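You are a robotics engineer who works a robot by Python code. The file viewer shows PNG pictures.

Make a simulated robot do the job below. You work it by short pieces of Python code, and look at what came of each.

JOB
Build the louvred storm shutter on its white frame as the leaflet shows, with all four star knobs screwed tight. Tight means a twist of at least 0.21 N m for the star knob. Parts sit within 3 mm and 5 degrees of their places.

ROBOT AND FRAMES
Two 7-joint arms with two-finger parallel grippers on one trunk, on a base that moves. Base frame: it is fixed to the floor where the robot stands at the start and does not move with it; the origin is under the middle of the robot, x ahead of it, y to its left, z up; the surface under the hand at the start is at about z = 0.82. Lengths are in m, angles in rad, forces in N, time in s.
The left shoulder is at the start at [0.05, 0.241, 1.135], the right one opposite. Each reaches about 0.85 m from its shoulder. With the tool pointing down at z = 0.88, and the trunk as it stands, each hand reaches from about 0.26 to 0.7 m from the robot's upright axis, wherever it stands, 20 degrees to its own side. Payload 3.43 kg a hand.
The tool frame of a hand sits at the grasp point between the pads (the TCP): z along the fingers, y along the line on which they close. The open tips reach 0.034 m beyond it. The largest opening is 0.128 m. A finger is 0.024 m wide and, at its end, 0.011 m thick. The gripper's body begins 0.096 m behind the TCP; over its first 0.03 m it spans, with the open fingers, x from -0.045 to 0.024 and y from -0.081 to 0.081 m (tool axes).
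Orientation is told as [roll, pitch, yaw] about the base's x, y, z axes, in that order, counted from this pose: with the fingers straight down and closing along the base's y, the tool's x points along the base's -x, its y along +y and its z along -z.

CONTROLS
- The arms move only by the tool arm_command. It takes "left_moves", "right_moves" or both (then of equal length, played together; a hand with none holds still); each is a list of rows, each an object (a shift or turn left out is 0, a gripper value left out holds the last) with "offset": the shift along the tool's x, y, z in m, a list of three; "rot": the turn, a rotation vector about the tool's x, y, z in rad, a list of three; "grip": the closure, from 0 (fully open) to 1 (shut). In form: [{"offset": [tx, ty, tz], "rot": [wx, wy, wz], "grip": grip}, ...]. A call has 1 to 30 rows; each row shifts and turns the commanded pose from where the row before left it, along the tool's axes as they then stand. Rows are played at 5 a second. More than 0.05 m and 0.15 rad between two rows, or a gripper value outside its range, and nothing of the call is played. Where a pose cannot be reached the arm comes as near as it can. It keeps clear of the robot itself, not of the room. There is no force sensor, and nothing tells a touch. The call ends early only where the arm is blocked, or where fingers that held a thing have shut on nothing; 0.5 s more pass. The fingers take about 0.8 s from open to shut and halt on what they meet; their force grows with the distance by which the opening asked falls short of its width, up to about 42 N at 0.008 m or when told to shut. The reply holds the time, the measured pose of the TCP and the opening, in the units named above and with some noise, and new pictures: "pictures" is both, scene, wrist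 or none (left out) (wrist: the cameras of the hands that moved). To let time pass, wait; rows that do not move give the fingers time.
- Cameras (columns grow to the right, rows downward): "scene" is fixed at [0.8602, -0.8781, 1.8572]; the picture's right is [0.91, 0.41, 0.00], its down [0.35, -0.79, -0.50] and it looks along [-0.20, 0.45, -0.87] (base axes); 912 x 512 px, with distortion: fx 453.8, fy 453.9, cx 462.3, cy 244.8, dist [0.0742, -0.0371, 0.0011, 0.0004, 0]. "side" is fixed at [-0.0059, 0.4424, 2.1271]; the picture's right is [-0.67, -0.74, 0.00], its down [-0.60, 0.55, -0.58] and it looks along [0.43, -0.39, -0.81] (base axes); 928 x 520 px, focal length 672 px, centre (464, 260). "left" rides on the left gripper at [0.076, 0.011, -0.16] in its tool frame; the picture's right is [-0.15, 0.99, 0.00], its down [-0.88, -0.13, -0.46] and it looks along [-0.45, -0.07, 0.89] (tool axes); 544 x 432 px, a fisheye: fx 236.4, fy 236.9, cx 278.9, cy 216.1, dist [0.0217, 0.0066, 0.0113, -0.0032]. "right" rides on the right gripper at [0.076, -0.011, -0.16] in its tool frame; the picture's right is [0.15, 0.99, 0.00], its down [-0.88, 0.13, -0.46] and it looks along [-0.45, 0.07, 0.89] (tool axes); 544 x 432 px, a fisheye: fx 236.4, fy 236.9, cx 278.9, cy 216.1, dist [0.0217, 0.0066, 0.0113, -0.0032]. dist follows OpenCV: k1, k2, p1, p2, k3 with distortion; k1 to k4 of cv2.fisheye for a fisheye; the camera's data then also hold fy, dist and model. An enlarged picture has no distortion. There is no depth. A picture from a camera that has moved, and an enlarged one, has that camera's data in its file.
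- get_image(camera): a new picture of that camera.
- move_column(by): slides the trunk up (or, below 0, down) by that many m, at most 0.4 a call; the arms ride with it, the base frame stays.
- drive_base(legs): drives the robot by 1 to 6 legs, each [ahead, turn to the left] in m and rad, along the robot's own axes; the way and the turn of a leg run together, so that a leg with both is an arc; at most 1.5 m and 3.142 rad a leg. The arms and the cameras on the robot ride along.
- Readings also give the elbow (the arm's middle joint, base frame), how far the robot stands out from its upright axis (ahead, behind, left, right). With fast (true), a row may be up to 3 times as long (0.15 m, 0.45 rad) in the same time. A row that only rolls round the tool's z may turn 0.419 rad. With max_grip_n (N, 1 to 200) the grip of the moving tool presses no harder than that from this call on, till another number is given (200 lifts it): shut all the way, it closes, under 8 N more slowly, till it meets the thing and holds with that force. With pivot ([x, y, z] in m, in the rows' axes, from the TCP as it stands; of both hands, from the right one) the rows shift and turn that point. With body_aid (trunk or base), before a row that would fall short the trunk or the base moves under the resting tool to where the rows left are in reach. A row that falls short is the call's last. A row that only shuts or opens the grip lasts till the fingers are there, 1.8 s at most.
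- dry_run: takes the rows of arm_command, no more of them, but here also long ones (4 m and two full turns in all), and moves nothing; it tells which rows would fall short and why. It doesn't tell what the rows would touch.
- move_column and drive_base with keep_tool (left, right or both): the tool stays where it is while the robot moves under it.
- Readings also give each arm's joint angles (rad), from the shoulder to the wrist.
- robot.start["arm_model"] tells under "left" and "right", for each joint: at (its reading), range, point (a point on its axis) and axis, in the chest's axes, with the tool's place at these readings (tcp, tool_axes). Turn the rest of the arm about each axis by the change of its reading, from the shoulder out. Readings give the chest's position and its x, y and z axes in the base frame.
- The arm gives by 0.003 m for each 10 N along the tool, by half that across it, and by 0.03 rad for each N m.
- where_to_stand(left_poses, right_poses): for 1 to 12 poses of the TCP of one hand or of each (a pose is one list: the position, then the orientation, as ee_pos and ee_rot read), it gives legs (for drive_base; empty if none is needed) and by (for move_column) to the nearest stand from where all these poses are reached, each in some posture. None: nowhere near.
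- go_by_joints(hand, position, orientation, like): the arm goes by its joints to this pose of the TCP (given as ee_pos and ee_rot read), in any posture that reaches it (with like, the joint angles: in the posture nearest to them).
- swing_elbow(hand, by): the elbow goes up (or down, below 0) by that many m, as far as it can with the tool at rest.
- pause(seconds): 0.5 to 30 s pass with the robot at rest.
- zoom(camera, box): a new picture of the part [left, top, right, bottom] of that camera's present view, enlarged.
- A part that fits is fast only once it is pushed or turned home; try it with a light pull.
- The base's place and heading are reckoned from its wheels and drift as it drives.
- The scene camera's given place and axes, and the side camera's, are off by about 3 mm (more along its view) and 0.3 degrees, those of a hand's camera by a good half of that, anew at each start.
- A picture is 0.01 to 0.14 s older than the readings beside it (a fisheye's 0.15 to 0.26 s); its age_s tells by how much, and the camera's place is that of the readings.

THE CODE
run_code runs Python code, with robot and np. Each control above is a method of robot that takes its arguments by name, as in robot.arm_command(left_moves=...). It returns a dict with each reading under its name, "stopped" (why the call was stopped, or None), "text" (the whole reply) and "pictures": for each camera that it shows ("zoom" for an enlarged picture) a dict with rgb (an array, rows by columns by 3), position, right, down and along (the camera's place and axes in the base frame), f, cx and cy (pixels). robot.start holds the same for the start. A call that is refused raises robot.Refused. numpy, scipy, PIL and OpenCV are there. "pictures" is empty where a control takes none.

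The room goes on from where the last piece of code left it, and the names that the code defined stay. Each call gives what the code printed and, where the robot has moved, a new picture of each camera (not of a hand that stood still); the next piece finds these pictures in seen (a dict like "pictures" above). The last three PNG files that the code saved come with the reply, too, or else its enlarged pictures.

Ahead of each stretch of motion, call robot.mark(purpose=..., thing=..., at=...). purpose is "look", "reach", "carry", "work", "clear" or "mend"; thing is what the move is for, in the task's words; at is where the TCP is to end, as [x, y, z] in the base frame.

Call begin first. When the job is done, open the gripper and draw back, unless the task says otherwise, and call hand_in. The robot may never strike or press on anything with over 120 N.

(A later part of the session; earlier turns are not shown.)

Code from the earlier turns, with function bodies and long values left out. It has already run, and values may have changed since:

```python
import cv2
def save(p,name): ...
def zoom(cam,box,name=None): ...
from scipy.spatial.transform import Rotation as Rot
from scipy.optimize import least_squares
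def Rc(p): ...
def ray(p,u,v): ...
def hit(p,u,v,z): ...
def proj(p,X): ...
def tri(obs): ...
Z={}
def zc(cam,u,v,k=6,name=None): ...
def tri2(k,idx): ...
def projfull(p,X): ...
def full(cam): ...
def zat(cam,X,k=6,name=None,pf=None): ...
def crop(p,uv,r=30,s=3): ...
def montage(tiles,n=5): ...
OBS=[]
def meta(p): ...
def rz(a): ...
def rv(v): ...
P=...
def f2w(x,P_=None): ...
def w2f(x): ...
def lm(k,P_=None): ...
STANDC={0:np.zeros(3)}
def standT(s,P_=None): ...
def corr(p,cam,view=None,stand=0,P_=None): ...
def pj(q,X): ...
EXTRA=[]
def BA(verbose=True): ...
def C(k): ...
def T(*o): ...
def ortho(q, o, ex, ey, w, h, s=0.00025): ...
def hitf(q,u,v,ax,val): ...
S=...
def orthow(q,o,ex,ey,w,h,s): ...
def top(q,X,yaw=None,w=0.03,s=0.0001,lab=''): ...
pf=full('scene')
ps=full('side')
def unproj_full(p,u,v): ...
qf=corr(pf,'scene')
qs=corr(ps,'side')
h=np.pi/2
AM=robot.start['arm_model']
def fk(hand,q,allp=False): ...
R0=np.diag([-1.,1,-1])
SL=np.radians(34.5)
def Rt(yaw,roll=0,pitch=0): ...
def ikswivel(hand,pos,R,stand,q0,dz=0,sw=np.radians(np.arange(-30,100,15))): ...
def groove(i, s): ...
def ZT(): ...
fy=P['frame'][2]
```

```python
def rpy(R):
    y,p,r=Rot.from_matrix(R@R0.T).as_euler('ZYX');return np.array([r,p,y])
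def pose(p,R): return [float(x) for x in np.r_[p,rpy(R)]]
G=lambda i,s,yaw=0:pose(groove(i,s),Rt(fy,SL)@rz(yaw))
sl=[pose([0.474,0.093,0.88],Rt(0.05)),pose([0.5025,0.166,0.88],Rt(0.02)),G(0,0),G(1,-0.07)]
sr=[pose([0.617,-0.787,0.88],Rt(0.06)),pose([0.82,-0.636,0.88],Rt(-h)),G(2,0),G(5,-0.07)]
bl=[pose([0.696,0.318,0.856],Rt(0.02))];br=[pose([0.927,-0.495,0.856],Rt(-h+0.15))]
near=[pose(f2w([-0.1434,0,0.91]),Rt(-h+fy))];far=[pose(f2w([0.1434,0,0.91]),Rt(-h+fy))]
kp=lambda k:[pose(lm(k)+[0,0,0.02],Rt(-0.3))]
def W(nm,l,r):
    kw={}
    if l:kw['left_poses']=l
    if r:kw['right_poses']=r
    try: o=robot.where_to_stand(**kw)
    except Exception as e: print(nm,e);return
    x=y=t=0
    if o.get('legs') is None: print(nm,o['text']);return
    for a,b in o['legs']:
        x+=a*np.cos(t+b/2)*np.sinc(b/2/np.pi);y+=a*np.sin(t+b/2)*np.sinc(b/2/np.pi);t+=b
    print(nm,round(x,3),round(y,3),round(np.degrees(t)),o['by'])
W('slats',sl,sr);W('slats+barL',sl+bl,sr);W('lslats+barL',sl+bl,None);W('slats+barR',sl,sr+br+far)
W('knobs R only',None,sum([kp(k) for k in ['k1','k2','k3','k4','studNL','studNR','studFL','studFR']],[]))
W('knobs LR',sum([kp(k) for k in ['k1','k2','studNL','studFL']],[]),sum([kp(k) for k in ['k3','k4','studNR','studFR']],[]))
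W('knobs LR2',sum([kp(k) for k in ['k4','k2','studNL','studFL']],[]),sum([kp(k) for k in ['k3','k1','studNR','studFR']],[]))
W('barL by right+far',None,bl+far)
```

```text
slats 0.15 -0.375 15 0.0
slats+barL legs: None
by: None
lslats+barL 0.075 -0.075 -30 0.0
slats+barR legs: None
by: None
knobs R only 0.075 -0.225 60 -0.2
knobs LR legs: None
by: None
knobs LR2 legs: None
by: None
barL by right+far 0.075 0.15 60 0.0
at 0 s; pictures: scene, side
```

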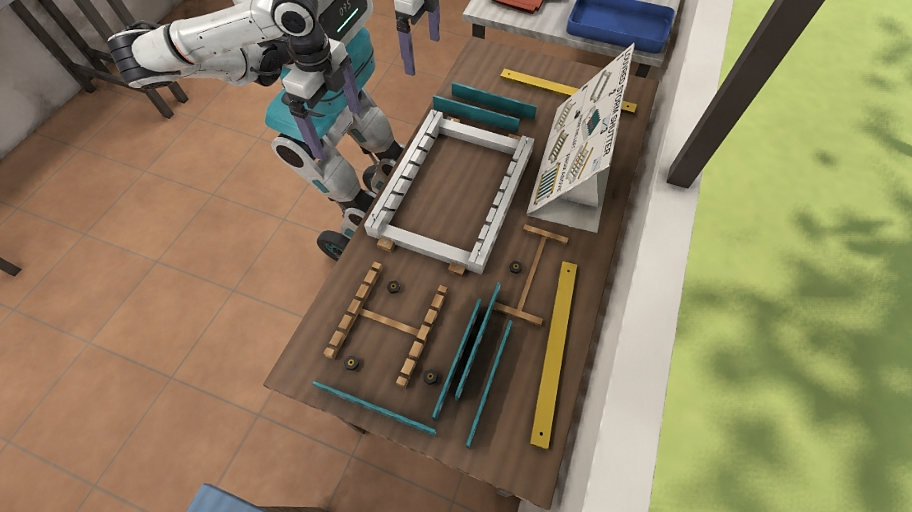

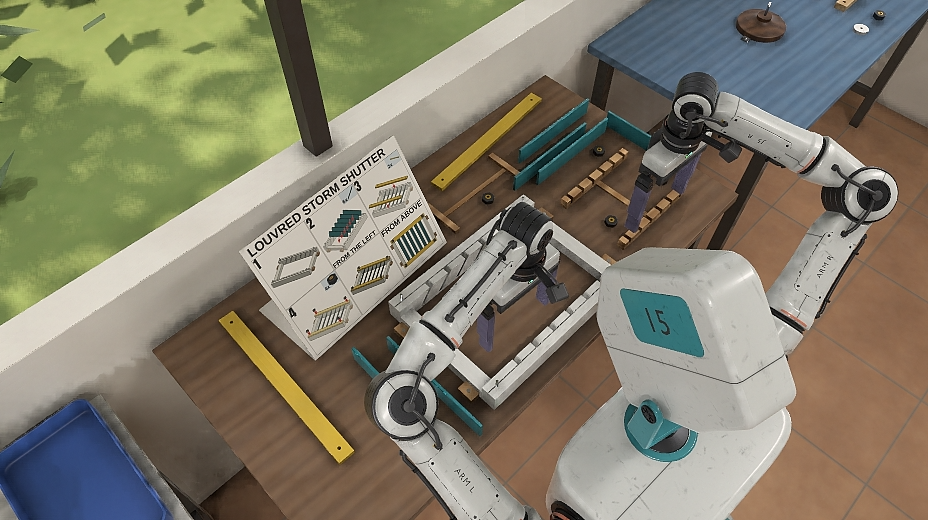

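```python
st=(0.125,-0.41,np.radians(22));sw=np.radians([-15,0,15,30,45,60,75])
ql=[2.4,0.9,-2.0,1.2,2.1,-1.7,0.5]
for nm,pos,R in [('L1',[0.474,0.093,0.88],Rt(0.05)),('L2',[0.5025,0.166,0.88],Rt(0.02)),('g1',groove(0,-0.006),Rt(fy,SL)),('g2pre',groove(1,-0.075),Rt(fy,SL)),('g2',groove(1,-0.006),Rt(fy,SL))]:
    print(' ',nm,ikswivel('left',pos,R,st,ql,sw=sw))
for nm,pos,R,j7 in [('R1',[0.617,-0.787,0.88],Rt(0.06),-3),('R1b',[0.617,-0.787,0.88],Rt(0.06+np.pi),0),('R2',[0.735,-0.617,0.88],Rt(-h+.045),-1.5),('R4',[0.82,-0.636,0.88],Rt(-h+.045),-1.5),('R4up',[0.82,-0.636,0.97],Rt(-h+.045),-1.5),('g3',groove(2,-0.006),Rt(fy,SL),-2),('g6pre',groove(5,-0.075),Rt(fy,SL),-2),('g6',groove(5,-0.006),Rt(fy,SL),-2)]:
    print(' ',nm,ikswivel('right',pos,R,st,AM['right']['at'][:6]+[j7],sw=sw))
Z['l6']=zc('left',200,215,6,'a.png');Z['l7']=zc('left',365,195,6,'b.png')
Z['r6']=zc('right',195,190,6);Z['r7']=zc('right',365,210,6);save(np.hstack([Z['r6']['rgb'],Z['r7']['rgb']]),'c.png')
```

```text
L1 [(-15, 0.28, 6), (0, 0.46, 6), (15, 0.59, 3), (30, 0.22, 3), (45, -0.07, 3), (60, -0.31, 3), (75, -0.51, 3)]
  L2 [(-15, 0.33, 6), (0, 0.47, 6), (15, 0.61, 6), (30, 0.3, 3), (45, 0.0, 3), (60, -0.26, 3), (75, -0.5, 3)]
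  g1 [(-15, -0.11, 6), (0, 0.05, 6), (15, 0.23, 6), (30, 0.42, 6), (45, 0.24, 3), (60, 0.05, 3), (75, -0.13, 3)]
  g2pre [(-15, -0.25, 6), (0, -0.08, 6), (15, 0.1, 6), (30, 0.28, 6), (45, 0.34, 2), (60, 0.21, 3), (75, 0.05, 3)]
  g2 [(-15, -0.14, 6), (0, 0.02, 6), (15, 0.2, 6), (30, 0.38, 6), (45, 0.29, 3), (60, 0.11, 3), (75, -0.06, 3)]
  R1 [(-15, 0.25, 6), (0, 0.3, 7), (15, 0.3, 7), (30, 0.25, 7), (45, 0.16, 7), (60, -0.01, 7), (75, -0.28, 7)]
  R1b [(-15, 0.25, 6), (0, 0.46, 6), (15, 0.65, 4), (30, 0.61, 2), (45, 0.44, 2), (60, 0.26, 2), (75, 0.09, 2)]
  R2 [(-15, -0.86, 1), (0, -0.49, 1), (15, -0.11, 1), (30, 0.15, 1), (45, 0.24, 2), (60, 0.07, 2), (75, -0.11, 2)]
  R4 [(-15, -0.65, 1), (0, -0.47, 1), (15, -0.28, 1), (30, -0.13, 1), (45, -0.02, 1), (60, 0.04, 2), (75, -0.08, 2)]
  R4up [(-15, -0.42, 1), (0, -0.24, 1), (15, -0.07, 1), (30, 0.07, 1), (45, 0.11, 2), (60, 0.0, 2), (75, -0.11, 2)]
  g3 [(-15, -0.74, 1), (0, -0.53, 1), (15, -0.31, 1), (30, -0.29, 2), (45, -0.41, 2), (60, -0.56, 2), (75, -0.73, 2)]
  g6pre [(-15, 0.26, 4), (0, -0.44, 1), (15, 0.06, 1), (30, 0.26, 4), (45, 0.13, 2), (60, -0.14, 7), (75, -0.79, 7)]
  g6 [(-15, -0.99, 1), (0, -0.59, 1), (15, -0.21, 1), (30, 0.07, 1), (45, 0.03, 2), (60, -0.74, 7), (75, -0.4, 2)]
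at 0 s; pictures: a.png, b.png, c.png
```

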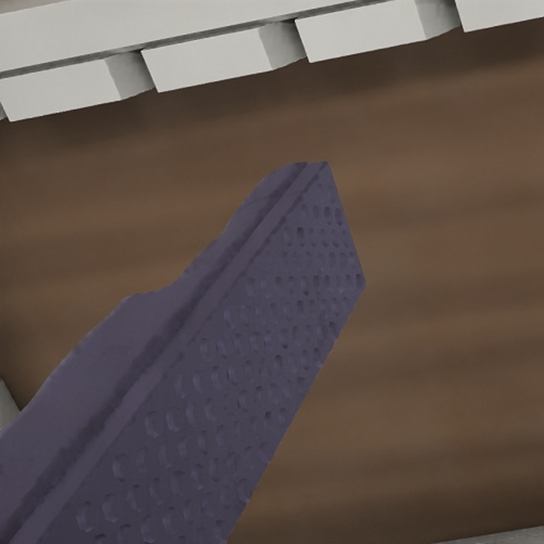

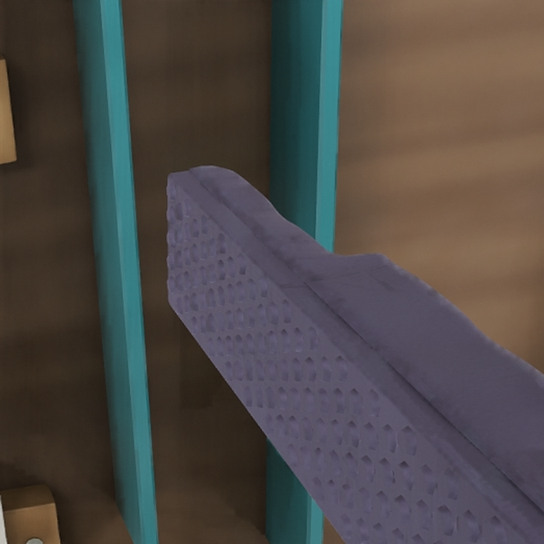

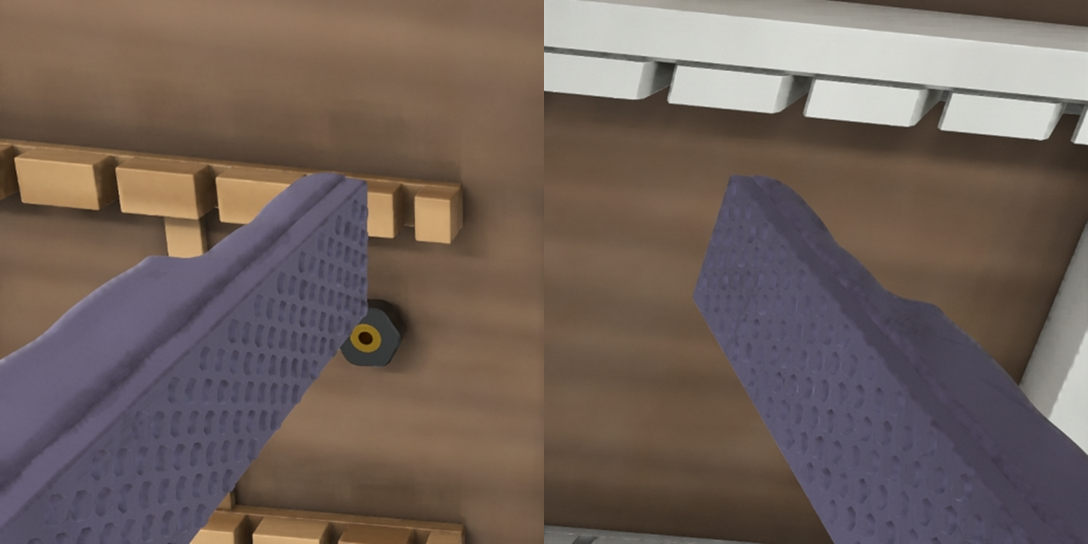

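```python
def mount(hand):
    s=1 if hand=='left' else -1;az=np.radians(8.385)*s;el=np.arccos(0.8896)
    al=np.array([-np.sin(el)*np.cos(az),-np.sin(el)*np.sin(az),np.cos(el)]);r=np.array([-np.sin(az),np.cos(az),0]);d=np.cross(al,r)
    return np.array([0.0757,0.01115*s,-0.1597]),np.stack([r,d,al],1)
def toolcam(p,hand,P_=None):
    P_=P_ or P;o,R=mount(hand);d=P_['cam_'+hand];o=o+R@d[:3];R=R@rv(d[3:])
    q={k:v for k,v in p.items() if k!='_R'};q.update(position=o,right=R[:,0],down=R[:,1],along=R[:,2],R=R);return q
FC=[('left','l6',(327,161),1,-1),('left','l6',(366,284),-1,-1),('left','l7',(167,174),1,1),('left','l7',(168,302),-1,1),
('right','r6',(367,181),1,-1),('right','r6',(367,311),-1,-1),('right','r7',(186,176),1,1),('right','r7',(150,297),-1,1)]
for hd,k,uv,sx,sy in FC: print(hd,sx,sy,hit(toolcam(Z[k],hd),*uv,0.034))
qr=[2.0,0.8,-1.8,1.4,-0.9,1.7]
for nm,pos,R,j7 in [('R1',[0.617,-0.787,0.88],Rt(0.06),-3),('R1b',[0.617,-0.787,0.88],Rt(0.06+np.pi),0),('R2',[0.735,-0.617,0.88],Rt(-h+.045),-1.5),('R4',[0.82,-0.636,0.88],Rt(-h+.045),-1.5),('R4up',[0.82,-0.636,0.97],Rt(-h+.045),-1.5),('g3',groove(2,-0.006),Rt(fy,SL),-2),('g6pre',groove(5,-0.075),Rt(fy,SL),-2),('g6',groove(5,-0.006),Rt(fy,SL),-2)]:
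    print(' ',nm,ikswivel('right',pos,R,st,qr+[j7],sw=sw))
```

```text
left 1 -1 [ 0.0098 -0.0659  0.034 ]
left -1 -1 [-0.0138 -0.0659  0.034 ]
left 1 1 [0.0098 0.0648 0.034 ]
left -1 1 [-0.0137  0.0649  0.034 ]
right 1 -1 [ 0.0123 -0.0645  0.034 ]
right -1 -1 [-0.0108 -0.0644  0.034 ]
right 1 1 [0.0118 0.0654 0.034 ]
right -1 1 [-0.0113  0.0658  0.034 ]
  R1 [(-15, 0.18, 3), (0, 0.3, 7), (15, 0.3, 7), (30, 0.25, 7), (45, 0.16, 7), (60, -1.15, 3), (75, -1.2, 3)]
  R1b [(-15, 0.18, 3), (0, 0.46, 6), (15, 0.65, 4), (30, 0.61, 2), (45, 0.44, 2), (60, -1.15, 3), (75, -1.2, 3)]
  R2 [(-15, 0.29, 6), (0, 0.47, 6), (15, 0.49, 3), (30, 0.08, 3), (45, -0.22, 3), (60, -0.45, 3), (75, -0.65, 3)]
  R4 [(-15, 0.34, 6), (0, 0.47, 6), (15, 0.59, 6), (30, 0.29, 3), (45, -0.02, 3), (60, -0.29, 3), (75, -0.54, 3)]
  R4up [(-15, 0.21, 6), (0, 0.32, 6), (15, 0.44, 6), (30, 0.21, 3), (45, -0.08, 3), (60, -0.35, 3), (75, -0.59, 3)]
  g3 [(-15, 0.73, 4), (0, 0.73, 4), (15, 0.67, 3), (30, 0.44, 3), (45, 0.23, 3), (60, 0.05, 3), (75, -0.11, 3)]
  g6pre [(-15, 0.26, 4), (0, 0.26, 4), (15, 0.26, 4), (30, 0.05, 3), (45, -0.19, 3), (60, -0.36, 3), (75, -0.79, 7)]
  g6 [(-15, 0.34, 4), (0, 0.34, 4), (15, 0.34, 4), (30, 0.18, 3), (45, -0.06, 3), (60, -0.24, 3), (75, -0.39, 3)]
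at 0 s; pictures: none, as the robot has not moved
```

```python
P['fing']=np.array([0.0117,0.0645,0.0335])
def efing(Q):
    f=Q['fing'];r=list((f-[0.012,0.064,0.034])/[0.0005,0.0007,0.001])
    for hd,k,uv,sx,sy in FC: r+=list((pj(toolcam(meta(Z[k]),hd,Q),[sx*f[0],sy*f[1],f[2]])-uv)/2.0)
    return r
EXTRA.append(efing);BA()
ST=dict(robot.start);STAND=0
def upd(r):
    ST.update({k:v for k,v in r.items() if k!='pictures'})
    if r['stopped']: print('STOPPED',r['stopped'])
    return r
robot.mark(purpose='reach',thing='slat',at=[0.474,0.093,0.88])
r=upd(robot.drive_base(legs=[[0,-1.273],[0.427,0],[0,1.657]]));print(r['text'])
STAND=1;STANDC[1]=np.r_[ST['robot x, y, heading'][:2],0];P['stand1']=np.zeros(3)
```

```text
rms 0.34173052414666216 bad []
frame [ 0.5282 -0.1823  0.048 ] [0.0009 0.0005 0.0012]
stud [0.1436 0.1962 0.8949] [0.0003 0.0004 0.0016]
cl [0.1001 0.2333 0.8383] [0.0002 0.0005 0.0017]
zb [0.8306] [0.0017]
zk [0.8369] [0.0017]
cam_scene [ 0.002  -0.0004 -0.0048  0.0014  0.0004  0.0009] [0.0015 0.0014 0.0023 0.0006 0.0009 0.0011]
cam_side [ 0.0001  0.002  -0.0007 -0.003  -0.0005 -0.0032] [0.0014 0.0012 0.0025 0.0007 0.0009 0.0011]
cam_left [-0.0007 -0.0021 -0.0003  0.0008  0.0025  0.0012] [0.0003 0.0005 0.0014 0.0013 0.001  0.0012]
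cam_right [-0.0005  0.001   0.0031  0.0025 -0.0034 -0.0025] [0.0003 0.0005 0.0014 0.0016 0.0012 0.0012]
bRa [ 0.8985 -0.3013] [0.0014 0.0009]
bRb [ 0.9586 -0.6889] [0.0017 0.0014]
bLa [0.4997 0.3152] [0.0011 0.0012]
bLb [0.8921 0.324 ] [0.0016 0.0013]
k1 [ 0.7736 -0.3454] [0.0012 0.0008]
k2 [ 0.5164 -0.5199] [0.001  0.0009]
k3 [ 0.6958 -0.6794] [0.0012 0.0012]
k4 [ 0.5192 -0.7236] [0.0011 0.0013]
fing [0.0116 0.0646 0.0335] [0.0001 0.0005 0.0009]
time: 9.6
left_ee_pos: [0.4734, -0.2811, 1.1301]
left_ee_rot: [-0.002, 0.0, 0.387]
left_opening: 0.1281
left_joint angles: [2.124, 0.147, -1.48, 1.491, 2.114, -1.765, 1.426]
left_elbow: [0.3088, -0.0397, 1.3002]
right_ee_pos: [0.586, -0.6081, 1.1832]
right_ee_rot: [0.0, 0.002, 0.387]
right_opening: 0.1281
right_joint angles: [-0.133, 2.21, 0.613, 1.695, -0.855, 1.848, -2.667]
right_elbow: [0.388, -0.8164, 1.3266]
trunk travel left (down, up): [-0.306, 0.095]
robot x, y, heading: [0.1253, -0.4044, 0.381]
stands out: [0.417, 0.28, 0.323, 0.556]
chest position: [0.121, -0.4026, 1.1348]
chest axes: [[0.9259, 0.3778, -0.0001], [-0.3778, 0.9259, -0.0003], [0.0, 0.0003, 1.0]]
at 10 s; pictures: scene, right, left, side
```

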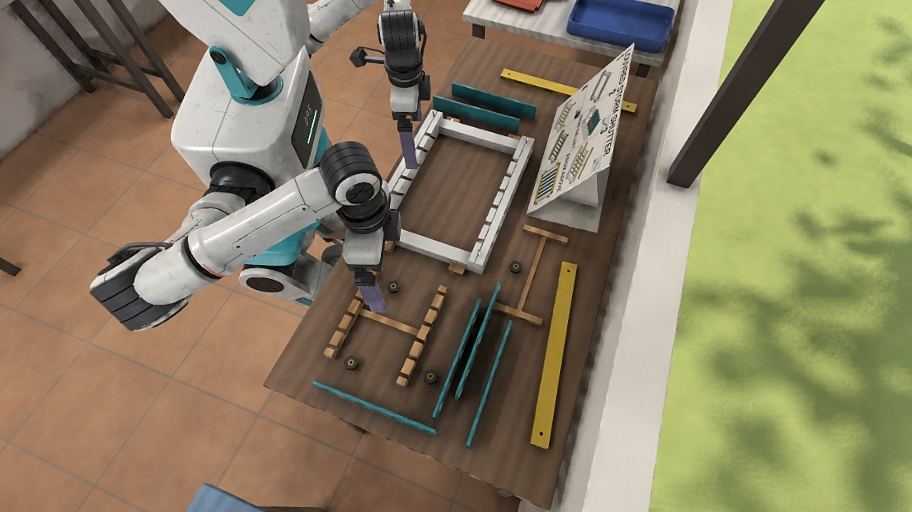

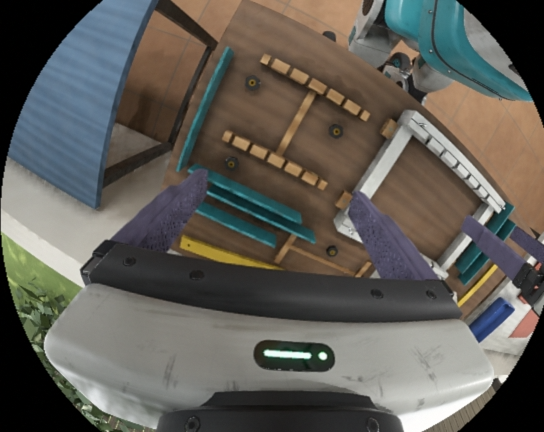

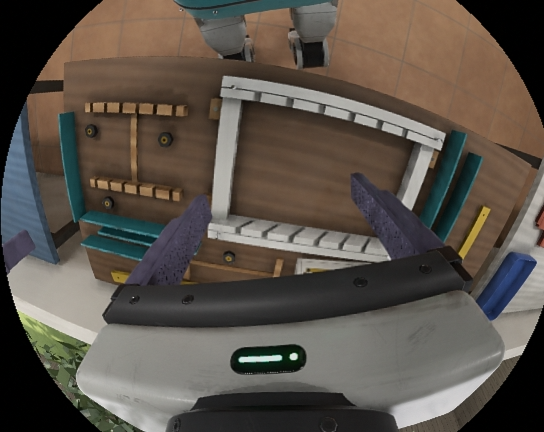

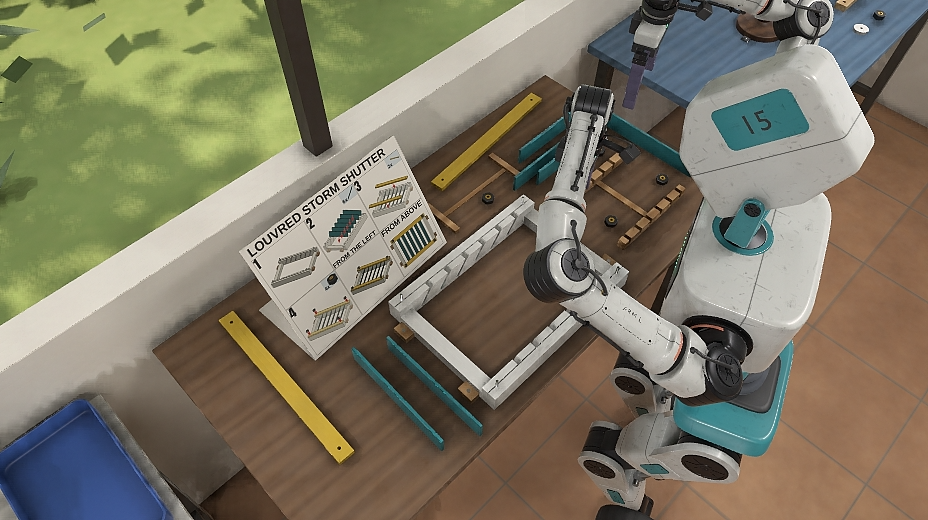

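```python
SV={}
ALLK=['clNL','clFL','clNR','clFR','studNL','studFL','studNR','studFR','bRa','bRb','bLa','bLb','k1','k2','k3','k4']
def survey(cam,view,keys=None,name='a.png',r=30,s=3):
    pf=full(cam);qf=corr(pf,cam,view,STAND);T_=[];SV[view]={}
    for k in keys or ALLK:
        X=lm(k)
        if cam in('left','right'):
            (u,v),th=projfull(qf,X)
            if v>300: continue
        p=zat(cam,X,pf=qf)
        if p is None: continue
        p['view']=view;p['stand']=STAND
        c=pj(corr(p,cam,view,STAND),X);SV[view][k]=(p,c,r,s)
        t=crop(p,c,r,s);cv2.putText(t,k,(2,14),0,0.5,(255,0,0),1);cv2.drawMarker(t,(int(r*s),int(r*s)),(255,0,0),0,6);T_.append(t)
    m=montage(T_)
    if name: save(m,name)
    return m
def accept(view,d,sg=None):
    for k,(x,y) in d.items():
        p,c,r,s=SV[view][k];n=2*r*s
        OBS.append(dict(view=view+('' if p['cam'] in('left','right') else '_'),cam=p['cam'],stand=p['stand'],p=meta(p),key=k,uv=c+(np.array([x%n,y%n])-r*s)/s,s=sg or (0.8 if 'stud' in k else 0.45)))
survey('left','left1',name='a.png',r=45,s=2);survey('right','right1',name='b.png',r=45,s=2);survey('side','side1',['clFR','studNR','k4'],name='c.png');
```

```text
at 10 s; pictures: a.png, b.png, c.png
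```

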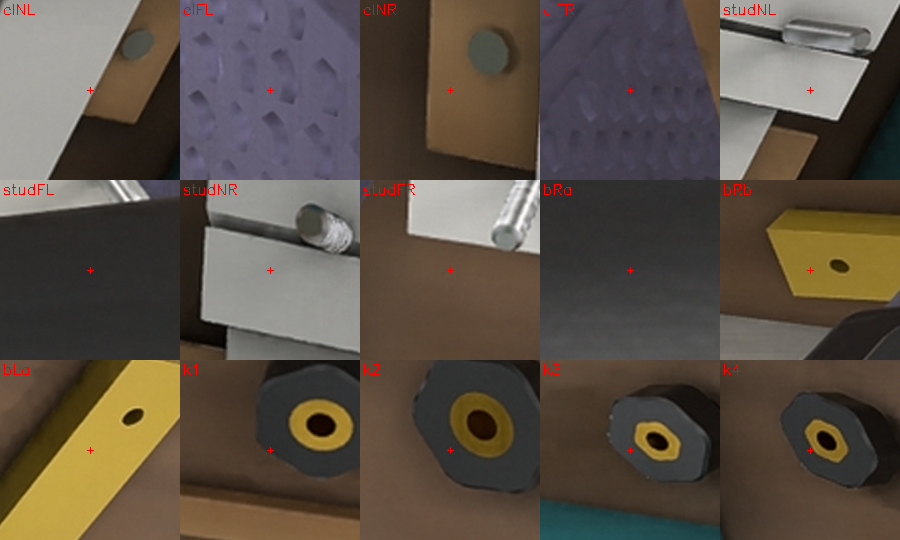

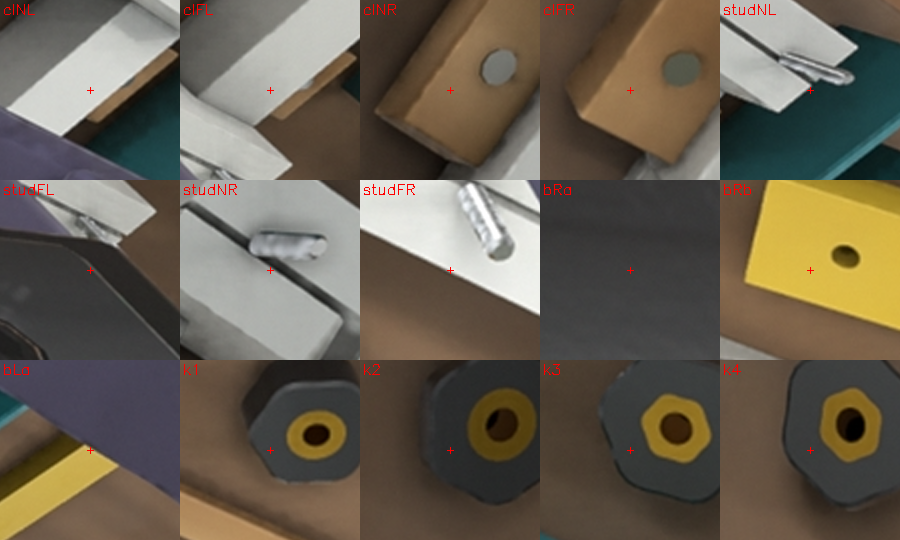

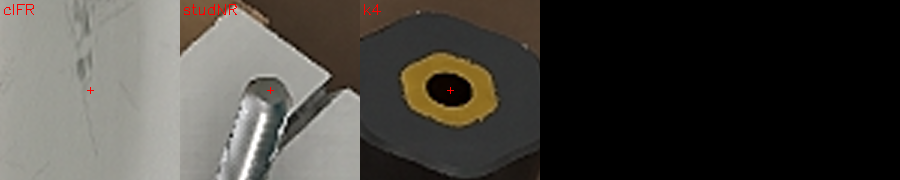

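```python
accept('left1',{'clNL':(138.5,45),'clNR':(488,52),'studNL':(863,40),'studNR':(310,221),'studFR':(505.5,238),'bRb':(839.5,266),'bLa':(132.5,416.5),'k1':(321,425),'k2':(481.5,425),'k3':(657.5,440.5),'k4':(827,440.5)})
accept('right1',{'clNR':(499.5,67),'clFR':(681,68.5),'studNR':(317,247),'studFR':(502.5,250),'bRb':(845.5,256),'k1':(316,434.5),'k2':(502,425),'k3':(675.5,428.5),'k4':(850.5,425)})
accept('side1',{'studNR':(268,89),'k4':(449.5,89.5)})
BA(2)
Z['s10']=zc('side',415,375,6,'a.png');Z['s11']=zc('side',450,420,6,'b.png');Z['s12']=zc('side',640,140,6,'c.png')
```

```text
rms 0.46369858373199563 bad []
frame [ 0.5289 -0.1823  0.0478] [0.0008 0.0005 0.0012]
stud [0.1438 0.1965 0.8944] [0.0003 0.0003 0.0015]
cl [0.1002 0.2336 0.8379] [0.0002 0.0004 0.0015]
zb [0.8301] [0.0015]
zk [0.8365] [0.0015]
cam_scene [ 0.0026  0.0003 -0.0065  0.0014  0.0004  0.0012] [0.0014 0.0013 0.002  0.0005 0.0008 0.0011]
cam_side [-0.0006  0.002  -0.0023 -0.0028 -0.0005 -0.003 ] [0.0013 0.0011 0.0023 0.0006 0.0008 0.0011]
cam_left [-0.0006 -0.0023 -0.0004 -0.0002  0.0019  0.0034] [0.0002 0.0005 0.0014 0.0009 0.0008 0.0012]
cam_right [-0.0005  0.0006  0.0033  0.0005 -0.0032 -0.0042] [0.0003 0.0005 0.0014 0.0011 0.001  0.0012]
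bRa [ 0.8998 -0.3016] [0.0012 0.0009]
bRb [ 0.9598 -0.6899] [0.0014 0.0013]
bLa [0.5005 0.3159] [0.001 0.001]
bLb [0.8935 0.3247] [0.0014 0.0012]
k1 [ 0.7747 -0.3457] [0.0011 0.0008]
k2 [ 0.5171 -0.5204] [0.0009 0.0008]
k3 [ 0.6966 -0.6803] [0.0011 0.0011]
k4 [ 0.5198 -0.7244] [0.001  0.0011]
v_left0 [ 0.0001  0.0006  0.     -0.0002  0.0006 -0.0018] [0.0005 0.0005 0.0004 0.0006 0.0006 0.001 ]
v_right0 [ 0.     -0.0006 -0.0002  0.0007 -0.0005  0.0015] [0.0005 0.0005 0.0004 0.0007 0.0007 0.0009]
fing [0.0116 0.0646 0.0335] [0.0001 0.0005 0.0009]
stand1 [ 0.0098 -0.0046 -0.0063] [0.0008 0.001  0.0012]
v_left1 [-0.0005 -0.0002 -0.0003 -0.0001 -0.0006  0.0027] [0.0006 0.0005 0.0004 0.0006 0.0006 0.0012]
v_right1 [ 0.0004  0.0002  0.0006 -0.0005  0.0004 -0.002 ] [0.0005 0.0005 0.0005 0.0007 0.0007 0.0011]
at 10 s; pictures: a.png, b.png, c.png
```

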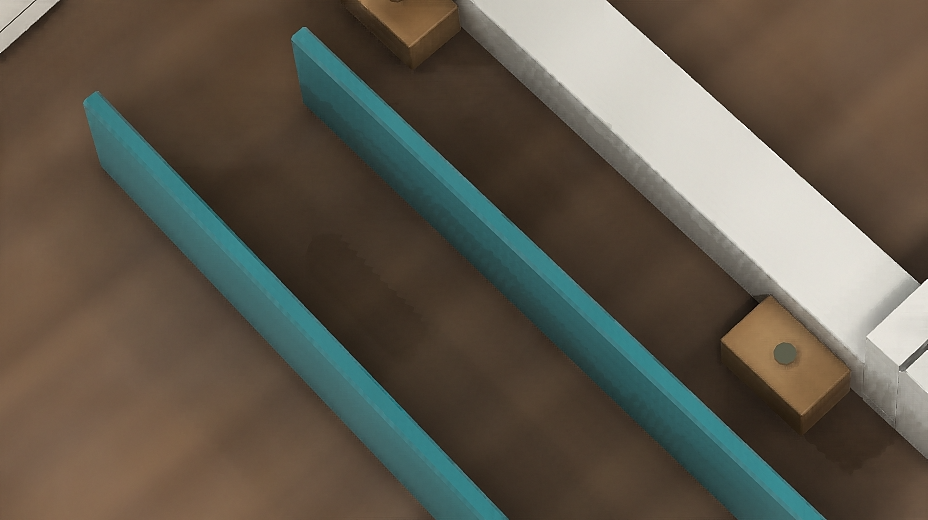

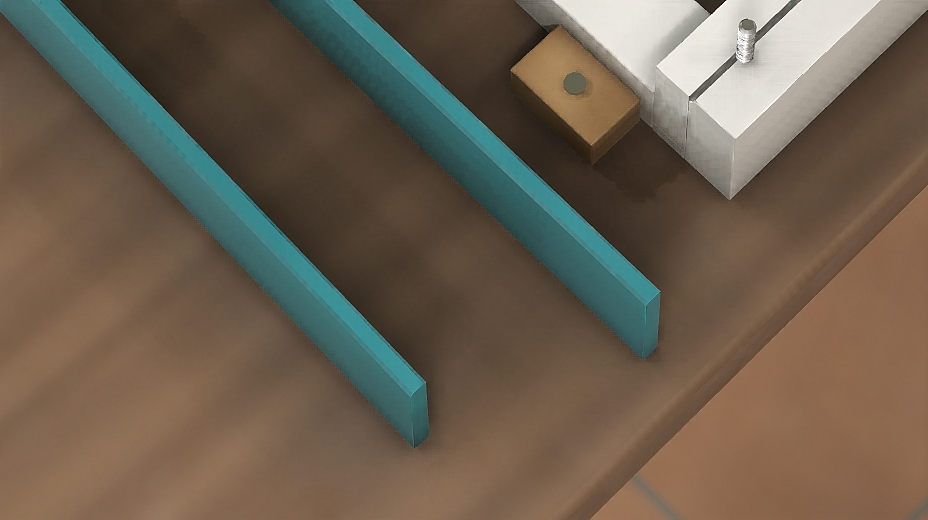

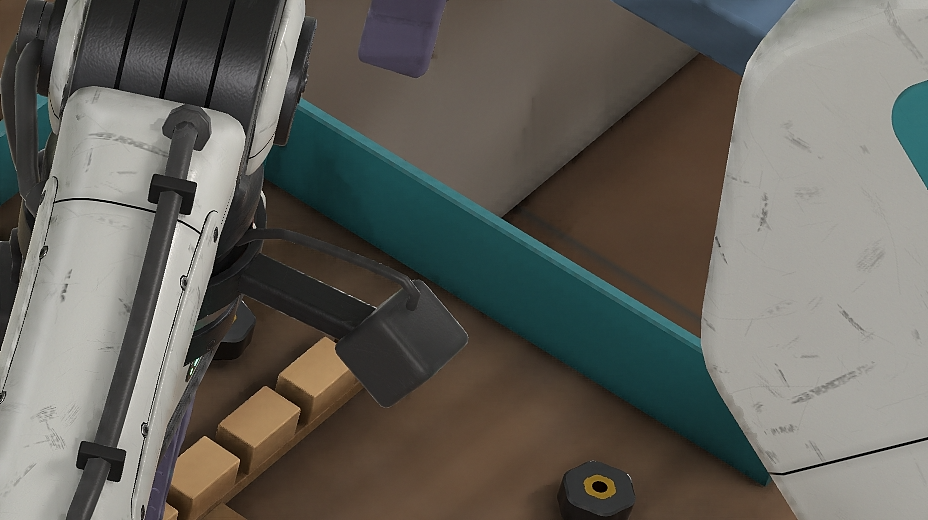

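```python
import inspect
def BA(verbose=True):
    for o in OBS:
        if o['cam'] in('left','right'):
            P.setdefault('v_'+o['view'],np.zeros(6))
            if o['stand']>0:P.setdefault('stand%d'%o['stand'],np.zeros(3))
    ks=list(P);ix=np.cumsum([0]+[len(P[k]) for k in ks])
    un=lambda x:{k:x[ix[i]:ix[i+1]] for i,k in enumerate(ks)}
    def res(x):
        Q=un(x);r=[];cache={};L={}
        for o in OBS:
            if o['view'] not in cache: cache[o['view']]=corr(o['p'],o['cam'],o['view'],o['stand'],Q)
            if o['key'] not in L: L[o['key']]=lm(o['key'],Q)
            q=cache[o['view']];c=(L[o['key']]-q['position'])@q['R'];p=o['p']
            r+=[(p['f']*c[0]/c[2]+p['cx']-o['uv'][0])/o['s'],(p['f']*c[1]/c[2]+p['cy']-o['uv'][1])/o['s']]
        r=np.array(r);r=list(np.sign(r)*2.5*np.sqrt(2*(np.sqrt(1+(r/2.5)**2)-1)))
        for k in ks:
            if k in('cam_scene','cam_side'): r+=list(Q[k]/np.array([.003,.003,.005,.005,.005,.005]))
            elif k[:4]=='cam_': r+=list(Q[k]/np.array([.0015,.0015,.0025,.003,.003,.003]))
            elif k[:2]=='v_': r+=list(Q[k]/np.array([.0006]*3+[.0015]*3))
            elif k[:5]=='stand': r+=list(Q[k]/np.array([.02,.02,.03]))
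        for e in EXTRA: r+=list(e(Q))
        return np.array(r)
    s=least_squares(res,np.concatenate([P[k] for k in ks]),x_scale=1e-3,max_nfev=12,xtol=1e-6,ftol=1e-5)
    P.update({k:v.copy() for k,v in un(s.x).items()})
    sd=un(np.sqrt(np.diag(np.linalg.pinv(s.jac.T@s.jac))))
    rr=s.fun[:2*len(OBS)].reshape(-1,2)
    print('rms',np.sqrt((rr**2).mean()),'bad',[(o['view'],o['key'],r.round(1)) for o,r in zip(OBS,rr) if np.abs(r).max()>2.5])
    if verbose:
        for k in ks:
            if k[:2]!='v_' or verbose==2: print(k,P[k],sd[k])
BA(2)
def tealness(im):
    im=im.astype(np.float32);return (im[...,1]-im[...,0])/(im[...,1]+im[...,0]+12)
def prism(L,prof):
    n=len(prof);V=np.array([[s*L/2,y,z] for s in(-1,1) for y,z in prof])
    return V
SD=[0.279,0.0069,0.050]
def slatV(d=None):
    L,t,w=d if d is not None else SD;c=0.0007
    return prism(L,[(t/2-c,w/2),(t/2,w/2-c*1.5),(t/2,-w/2+c*1.5),(t/2-c,-w/2),(-t/2+c,-w/2),(-t/2,-w/2+c*1.5),(-t/2,w/2-c*1.5),(-t/2+c,w/2)])
from scipy.spatial import ConvexHull
from scipy.ndimage import map_coordinates
def sil(q,Vw,N=6,feat=tealness,thr=0.15):
    uv=pj(q,Vw);hv=ConvexHull(uv).vertices;im=q['rgb'].astype(np.float32);Hh,Ww=im.shape[:2];out=[];ts=np.arange(-N-2,N+2.01,0.25)
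    for i,j in zip(hv,np.roll(hv,-1)):
        d=uv[j]-uv[i];l=np.linalg.norm(d)
        if l<8: continue
        d/=l;n=np.array([d[1],-d[0]]);step=3 if l<200 else 12
        for a in np.arange(3,l-2.9,step):
            c=uv[i]+d*a
            if not(N+3<c[0]<Ww-N-3 and N+3<c[1]<Hh-N-3): continue
            pts=c+ts[:,None]*n;col=np.stack([map_coordinates(im[...,k],[pts[:,1],pts[:,0]],order=1) for k in range(3)],1)
            m=feat(col)>thr;tr=np.where(m[:-1]&~m[1:])[0]
            if len(tr)!=1 or not m[0] or m[-1] or tr[0]<10 or tr[0]>len(ts)-12: continue
            k=tr[0];ci,co=col[k-10],col[k+11];al=np.clip((col[k-10:k+12]-co)@(ci-co)/((ci-co)@(ci-co)),0,1)
            out.append((i,j,c+n*(ts[k-10]+0.25*(al.sum()-0.5))))
    return out
def fitbox(qs,V,c,R,free=(0,1,2,3,4,5),Ns=(10,4),feat=tealness,thr=0.15,pri=(0.005,0.02)):
    free=list(free)
    for N in Ns:
        E=[sil(q,V@R.T+c,N,feat,thr) for q in qs]
        def ap(x):
            d=np.zeros(6);d[free]=x;return c+R@d[:3],R@rv(d[3:]),d
        def res(x):
            c2,R2,d=ap(x);r=[]
            for q,e in zip(qs,E):
                if not e: continue
                uv=pj(q,V@R2.T+c2);I=[a[0] for a in e];J=[a[1] for a in e];X=np.array([a[2] for a in e])
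                dd=uv[J]-uv[I];dd/=np.linalg.norm(dd,axis=1)[:,None];w=X-uv[I];r.append(w[:,0]*dd[:,1]-w[:,1]*dd[:,0])
            return np.concatenate(r+[d[:3]/pri[0],d[3:]/pri[1]])
        s=least_squares(res,np.zeros(len(free)),loss='soft_l1',f_scale=0.7,x_scale=1e-3);c,R,_=ap(s.x)
    return c,R,([len(e) for e in E],round(float(np.median(np.abs(s.fun))),2),round(float(np.median(s.fun)),2))
S['R1']=([('c4',68,167)],[('c4',795,462)])
SVW={'L1':['c1','s10','s11','l2'],'L2':['c1','s10','s11','l2'],'R1':['c4','s4','s12'],'R2':['c4','c5','c6','s4','s5'],'R3':['c5','c6','s4','s5'],'R4':['c5','c6','s4','s5','s6']}
SLAT={}
def measure_slats(ks):
    for k in ks:
        a,b=S[k];z=ZT()-0.002
        A=np.mean([hit(C(v),u,w,z) for v,u,w in a],0);B=np.mean([hit(C(v),u,w,z) for v,u,w in b],0)
        c,R,info=fitbox([C(v) for v in SVW[k]],slatV(),(A+B)/2-[0,0,0.025],rz(np.arctan2(*(B-A)[1::-1])),free=(0,1,2,5),Ns=(6,4))
        SLAT[k]=(c,np.arctan2(R[1,0],R[0,0]));print(k,SLAT[k],info)
measure_slats(S)
```

```text
rms 0.42563115269444635 bad []
frame [ 0.5287 -0.1824  0.0477] [0.0008 0.0006 0.0013]
stud [0.1438 0.1965 0.8944] [0.0003 0.0004 0.0014]
cl [0.1002 0.2336 0.8378] [0.0002 0.0004 0.0015]
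zb [0.83] [0.0015]
zk [0.8364] [0.0015]
cam_scene [ 0.0024  0.0003 -0.0066  0.0014  0.0005  0.0012] [0.0014 0.0013 0.002  0.0005 0.0008 0.0012]
cam_side [-0.0005  0.0021 -0.0025 -0.0029 -0.0004 -0.003 ] [0.0013 0.0011 0.0023 0.0006 0.0008 0.0011]
cam_left [-0.0006 -0.0022 -0.0004  0.0002  0.0018  0.0034] [0.0003 0.0005 0.0013 0.0012 0.0011 0.0012]
cam_right [-0.0005  0.0006  0.0032  0.0006 -0.0032 -0.0039] [0.0003 0.0005 0.0013 0.0014 0.0013 0.0012]
bRa [ 0.8997 -0.3017] [0.0012 0.0009]
bRb [ 0.9597 -0.69  ] [0.0015 0.0013]
bLa [0.5003 0.3159] [0.001 0.001]
bLb [0.8933 0.3246] [0.0014 0.0013]
k1 [ 0.7745 -0.3458] [0.0011 0.0008]
k2 [ 0.5168 -0.5206] [0.0009 0.0008]
k3 [ 0.6965 -0.6804] [0.0011 0.0011]
k4 [ 0.5196 -0.7246] [0.001  0.0011]
v_left0 [ 0.      0.0005 -0.     -0.0004  0.0007 -0.0019] [0.0005 0.0005 0.0004 0.0011 0.0011 0.0011]
v_right0 [ 0.0001 -0.0003 -0.0003  0.0016 -0.0007  0.0015] [0.0005 0.0005 0.0004 0.0012 0.0011 0.0011]
fing [0.0116 0.0646 0.0334] [0.0001 0.0004 0.0009]
stand1 [ 0.0095 -0.0048 -0.0062] [0.0009 0.001  0.0014]
v_left1 [-0.0004 -0.0001 -0.0002 -0.0004 -0.0007  0.003 ] [0.0005 0.0005 0.0004 0.0011 0.0011 0.0012]
v_right1 [ 0.0003  0.      0.0007 -0.0009  0.0005 -0.0023] [0.0005 0.0005 0.0004 0.0012 0.0011 0.0012]
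L1 (array([0.4739, 0.0942, 0.8433]), np.float64(0.04971221457713013)) ([134, 131, 97, 78], 0.26, -0.17)
L2 (array([0.5025, 0.1676, 0.8433]), np.float64(0.024832553065825068)) ([131, 111, 112, 58], 0.26, -0.14)
R2 (array([ 0.7366, -0.6179,  0.8437]), np.float64(-1.523494629479535)) ([33, 28, 28, 67, 42], 0.13, -0.04)
R3 (array([ 0.7628, -0.5601,  0.8435]), np.float64(-1.5233624189264934)) ([20, 41, 67, 75], 0.2, -0.07)
R4 (array([ 0.8221, -0.6372,  0.8438]), np.float64(-1.5232206071482801)) ([90, 24, 138, 65, 121], 0.13, -0.08)
R1 (array([ 0.6185, -0.7888,  0.8434]), np.float64(0.05862340481722424)) ([95, 60, 90], 0.46, -0.46)
at 10 s; pictures: none, as the robot has not moved
```

```python
def groove(i,s):
    k=P['stud'][1]/0.1958
    return f2w([0,k*(0.1236-0.05602*i)+s*np.sin(SL),ZT()-s*np.cos(SL)])
def eeR(e): return Rot.from_euler('ZYX',list(e)[::-1]).as_matrix()@R0
def reading(hand): return np.array(ST[hand+'_ee_pos']),eeR(ST[hand+'_ee_rot'])
def o2w(p,R):
    Rs,ts=standT(STAND);return Rs@p+ts,Rs@R
def w2o(p,R):
    Rs,ts=standT(STAND);return Rs.T@(np.asarray(p,float)-ts),Rs.T@R
def campose(hand,p=None):
    p=p or full(hand);o,Rm=mount(hand);R=Rc(p)@Rm.T;return np.array(p['position'])-R@o,R
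def rvec(R): return Rot.from_matrix(R).as_rotvec()
def meas(hand):
    a,Ra=reading(hand);b,Rb=campose(hand);return (a+b)/2,Ra@rv(rvec(Ra.T@Rb)/2)
CMD={hd:list(meas(hd))+[0.0] for hd in('left','right')}
def gr(w): return float(np.clip(1-w/0.128,0,1))
def plan(hand,wps,smooth=0.4):
    # wps: (pos, R, opening or None, speed m/s[, rad/s]) in the world frame
    p,R,g=CMD[hand];dt=0.01;Ps=[p];Qs=[Rot.from_matrix(R).as_quat()];Gs=[g]
    for w in wps:
        p2,R2=w2o(w[0],w[1]);g2=g if w[2] is None else gr(w[2]);v=w[3];om=w[4] if len(w)>4 else 0.68
        d=rvec(R.T@R2);n=max(1,int(np.ceil(max(np.linalg.norm(p2-p)/v,np.linalg.norm(d)/om)/dt)))
        for i in range(1,n+1):
            Ps.append(p+(p2-p)*i/n);q=Rot.from_matrix(R@rv(d*i/n)).as_quat();Qs.append(q*np.sign(q@Qs[-1]));Gs.append(g+(g2-g)*i/n)
        p,R,g=p2,R2,g2
    A=np.c_[Ps,Qs,Gs];k=max(1,int(smooth/dt));A=np.r_[[A[0]]*(k-1),A,[A[-1]]*(k-1)] if k>1 else A
    A=np.stack([np.convolve(A[:,j],np.ones(k)/k,'valid') for j in range(8)],1)
    n=int(np.ceil((len(A)-1)*dt/0.2));t=np.linspace(0,len(A)-1,n+1)[1:]
    A=np.stack([np.interp(t,np.arange(len(A)),A[:,j]) for j in range(8)],1)
    return [(a[:3],Rot.from_quat(a[3:7]).as_matrix(),float(np.clip(a[7],0,1))) for a in A]
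def torows(start,seq):
    p,R,g=start;rows=[]
    for p2,R2,g2 in seq:
        row={'offset':[float(x) for x in R.T@(p2-p)],'rot':[float(x) for x in rvec(R.T@R2)]}
        if abs(g2-g)>1e-6: row['grip']=round(g2,5);g=g2
        rows.append(row);p,R=p2,R2
    return rows
def dry(**seqs):
    n=max(len(s) for s in seqs.values());seqs={k:s+[s[-1]]*(n-len(s)) for k,s in seqs.items()}
    ix=np.unique(np.linspace(0,n-1,min(n,30)).round().astype(int))
    return robot.dry_run(**{k+'_moves':torows(CMD[k],[s[i] for i in ix]) for k,s in seqs.items()})['text']
def report(hand):
    p,R,g=CMD[hand];a,Ra=reading(hand);b,Rb=campose(hand)
    print(hand,'cmd(w)',o2w(p,R)[0],rpy(o2w(p,R)[1]),'| read-cmd',a-p,rvec(Ra@R.T),'| cam-cmd',b-p,rvec(Rb@R.T),'| open',ST[hand+'_opening'],'q',ST[hand+'_joint angles'],'chest',ST['chest position'],'t',ST['time'])
def play(kw={},**seqs):
    n=max(len(s) for s in seqs.values());seqs={k:s+[s[-1]]*(n-len(s)) for k,s in seqs.items()}
    nc=int(np.ceil(n/30));cuts=np.linspace(0,n,nc+1).round().astype(int)
    for a,b in zip(cuts[:-1],cuts[1:]):
        r=upd(robot.arm_command(**{k+'_moves':torows(CMD[k],s[a:b]) for k,s in seqs.items()},**kw))
        for k,s in seqs.items(): CMD[k]=list(s[b-1])
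        if r['stopped'] or 'short' in r['text']:
            print(r['text']);[report(k) for k in seqs];raise RuntimeError('stopped')
    for k in seqs: report(k)
    return r
UP=np.array([0,0,1.]);fy=P['frame'][2]
def slatgrasp(k,flip=0):
    c,y=SLAT[k];return c+UP*(0.025+0.008),Rt(y+flip)
g,Rg=slatgrasp('L1')
appr=[(g+UP*0.11,Rg,0.036,0.23),(g+UP*0.045,Rg,None,0.15)]
print(len(plan('left',appr)),dry(left=plan('left',appr+[(g,Rg,None,0.1),(g+UP*0.11,Rg,None,0.2),(groove(0,-0.13),Rt(fy,SL),None,0.2),(groove(0,-0.005),Rt(fy,SL),None,0.1)])))
for hd in CMD: report(hd)
```

```text
14 every row is in reach
left cmd(w) [ 0.4835 -0.2882  1.1304] [-0.0018  0.0009  0.3815] | read-cmd [ 0.0002  0.0001 -0.0003] [ 0.0001 -0.0009 -0.0006] | cam-cmd [-0.0002 -0.0001  0.0003] [-0.0001  0.0009  0.0006] | open 0.1281 q [2.124, 0.147, -1.48, 1.491, 2.114, -1.765, 1.426] chest [0.121, -0.4026, 1.1348] t 9.6
right cmd(w) [ 0.5938 -0.616   1.1839] [0.0005 0.0021 0.3809] | read-cmd [ 0.0004  0.0002 -0.0007] [-0.0004 -0.0003 -0.    ] | cam-cmd [-0.0004 -0.0002  0.0007] [0.0004 0.0003 0.    ] | open 0.1281 q [-0.133, 2.21, 0.613, 1.695, -0.855, 1.848, -2.667] chest [0.121, -0.4026, 1.1348] t 9.6
at 10 s; pictures: scene, side
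```

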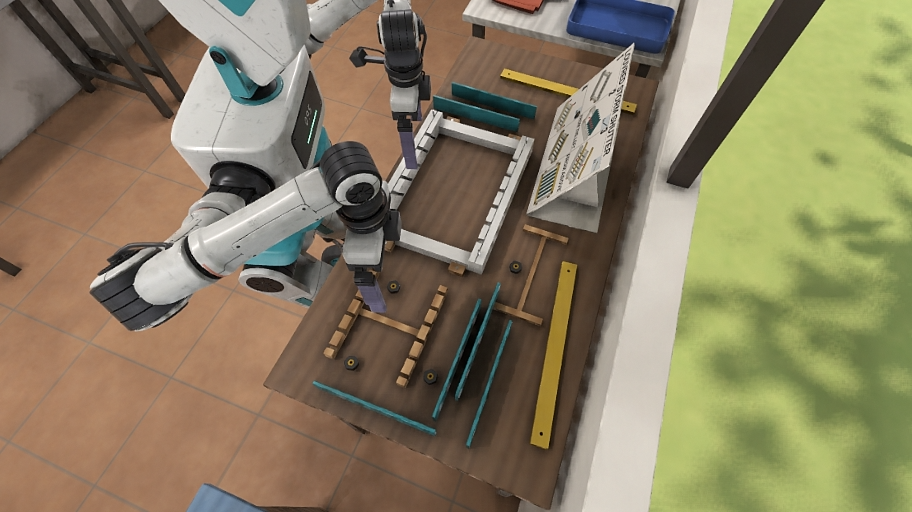

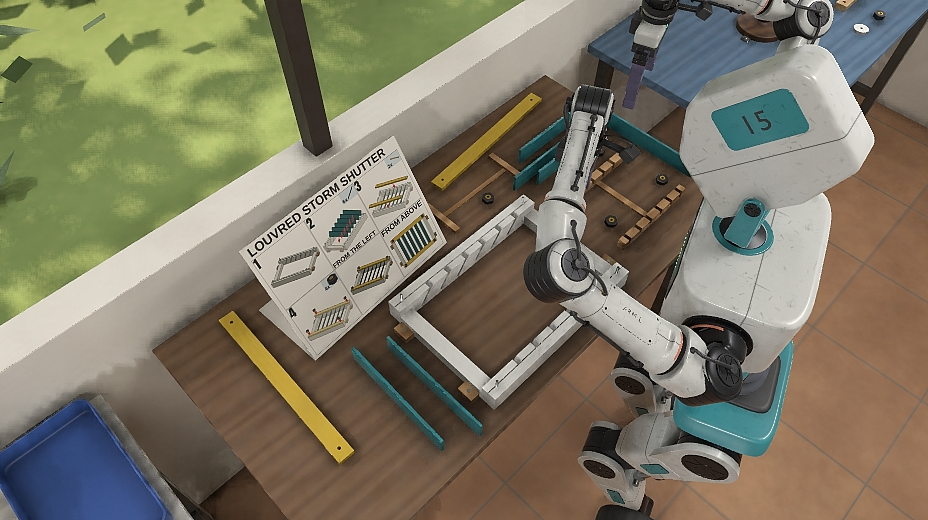

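```python
def mark(purpose,thing,at): robot.mark(purpose=purpose,thing=thing,at=[float(x) for x in w2o(at,np.eye(3))[0]])
mark('reach','slat',g)
r=play(left=plan('left',appr));print(r['text'])
survey('left','left2',name='a.png');
```

```text
left cmd(w) [0.4739 0.0942 0.9213] [0.     0.     0.0497] | read-cmd [0.0006 0.0008 0.0014] [0.     0.     0.0001] | cam-cmd [-0.0006  0.0006  0.0002] [0.0011 0.001  0.0003] | open 0.0374 q [1.702, 0.963, -1.682, 1.539, 1.646, -1.567, 0.243] chest [0.121, -0.4029, 1.1347] t 12.8
time: 12.8
left_ee_pos: [0.4619, 0.1019, 0.9227]
left_ee_rot: [0.0, 0.0, 0.056]
left_opening: 0.0374
left_joint angles: [1.702, 0.963, -1.682, 1.539, 1.646, -1.567, 0.243]
left_elbow: [0.1646, 0.1355, 1.1583]
right_ee_pos: [0.585, -0.6087, 1.184]
right_ee_rot: [0.0, 0.0, 0.385]
right_opening: 0.1281
right_joint angles: [-0.131, 2.21, 0.613, 1.695, -0.855, 1.848, -2.667]
right_elbow: [0.3884, -0.814, 1.3233]
left joints allow a turn about the tool's z of: [3.142, -2.793]
trunk travel left (down, up): [-0.306, 0.095]
robot x, y, heading: [0.1253, -0.4044, 0.38]
stands out: [0.553, 0.28, 0.548, 0.556]
chest position: [0.121, -0.4029, 1.1347]
chest axes: [[0.9262, 0.3769, 0.0], [-0.3769, 0.9262, 0.0], [0.0, 0.0, 1.0]]
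at 13 s; pictures: scene, left, side, a.png
```

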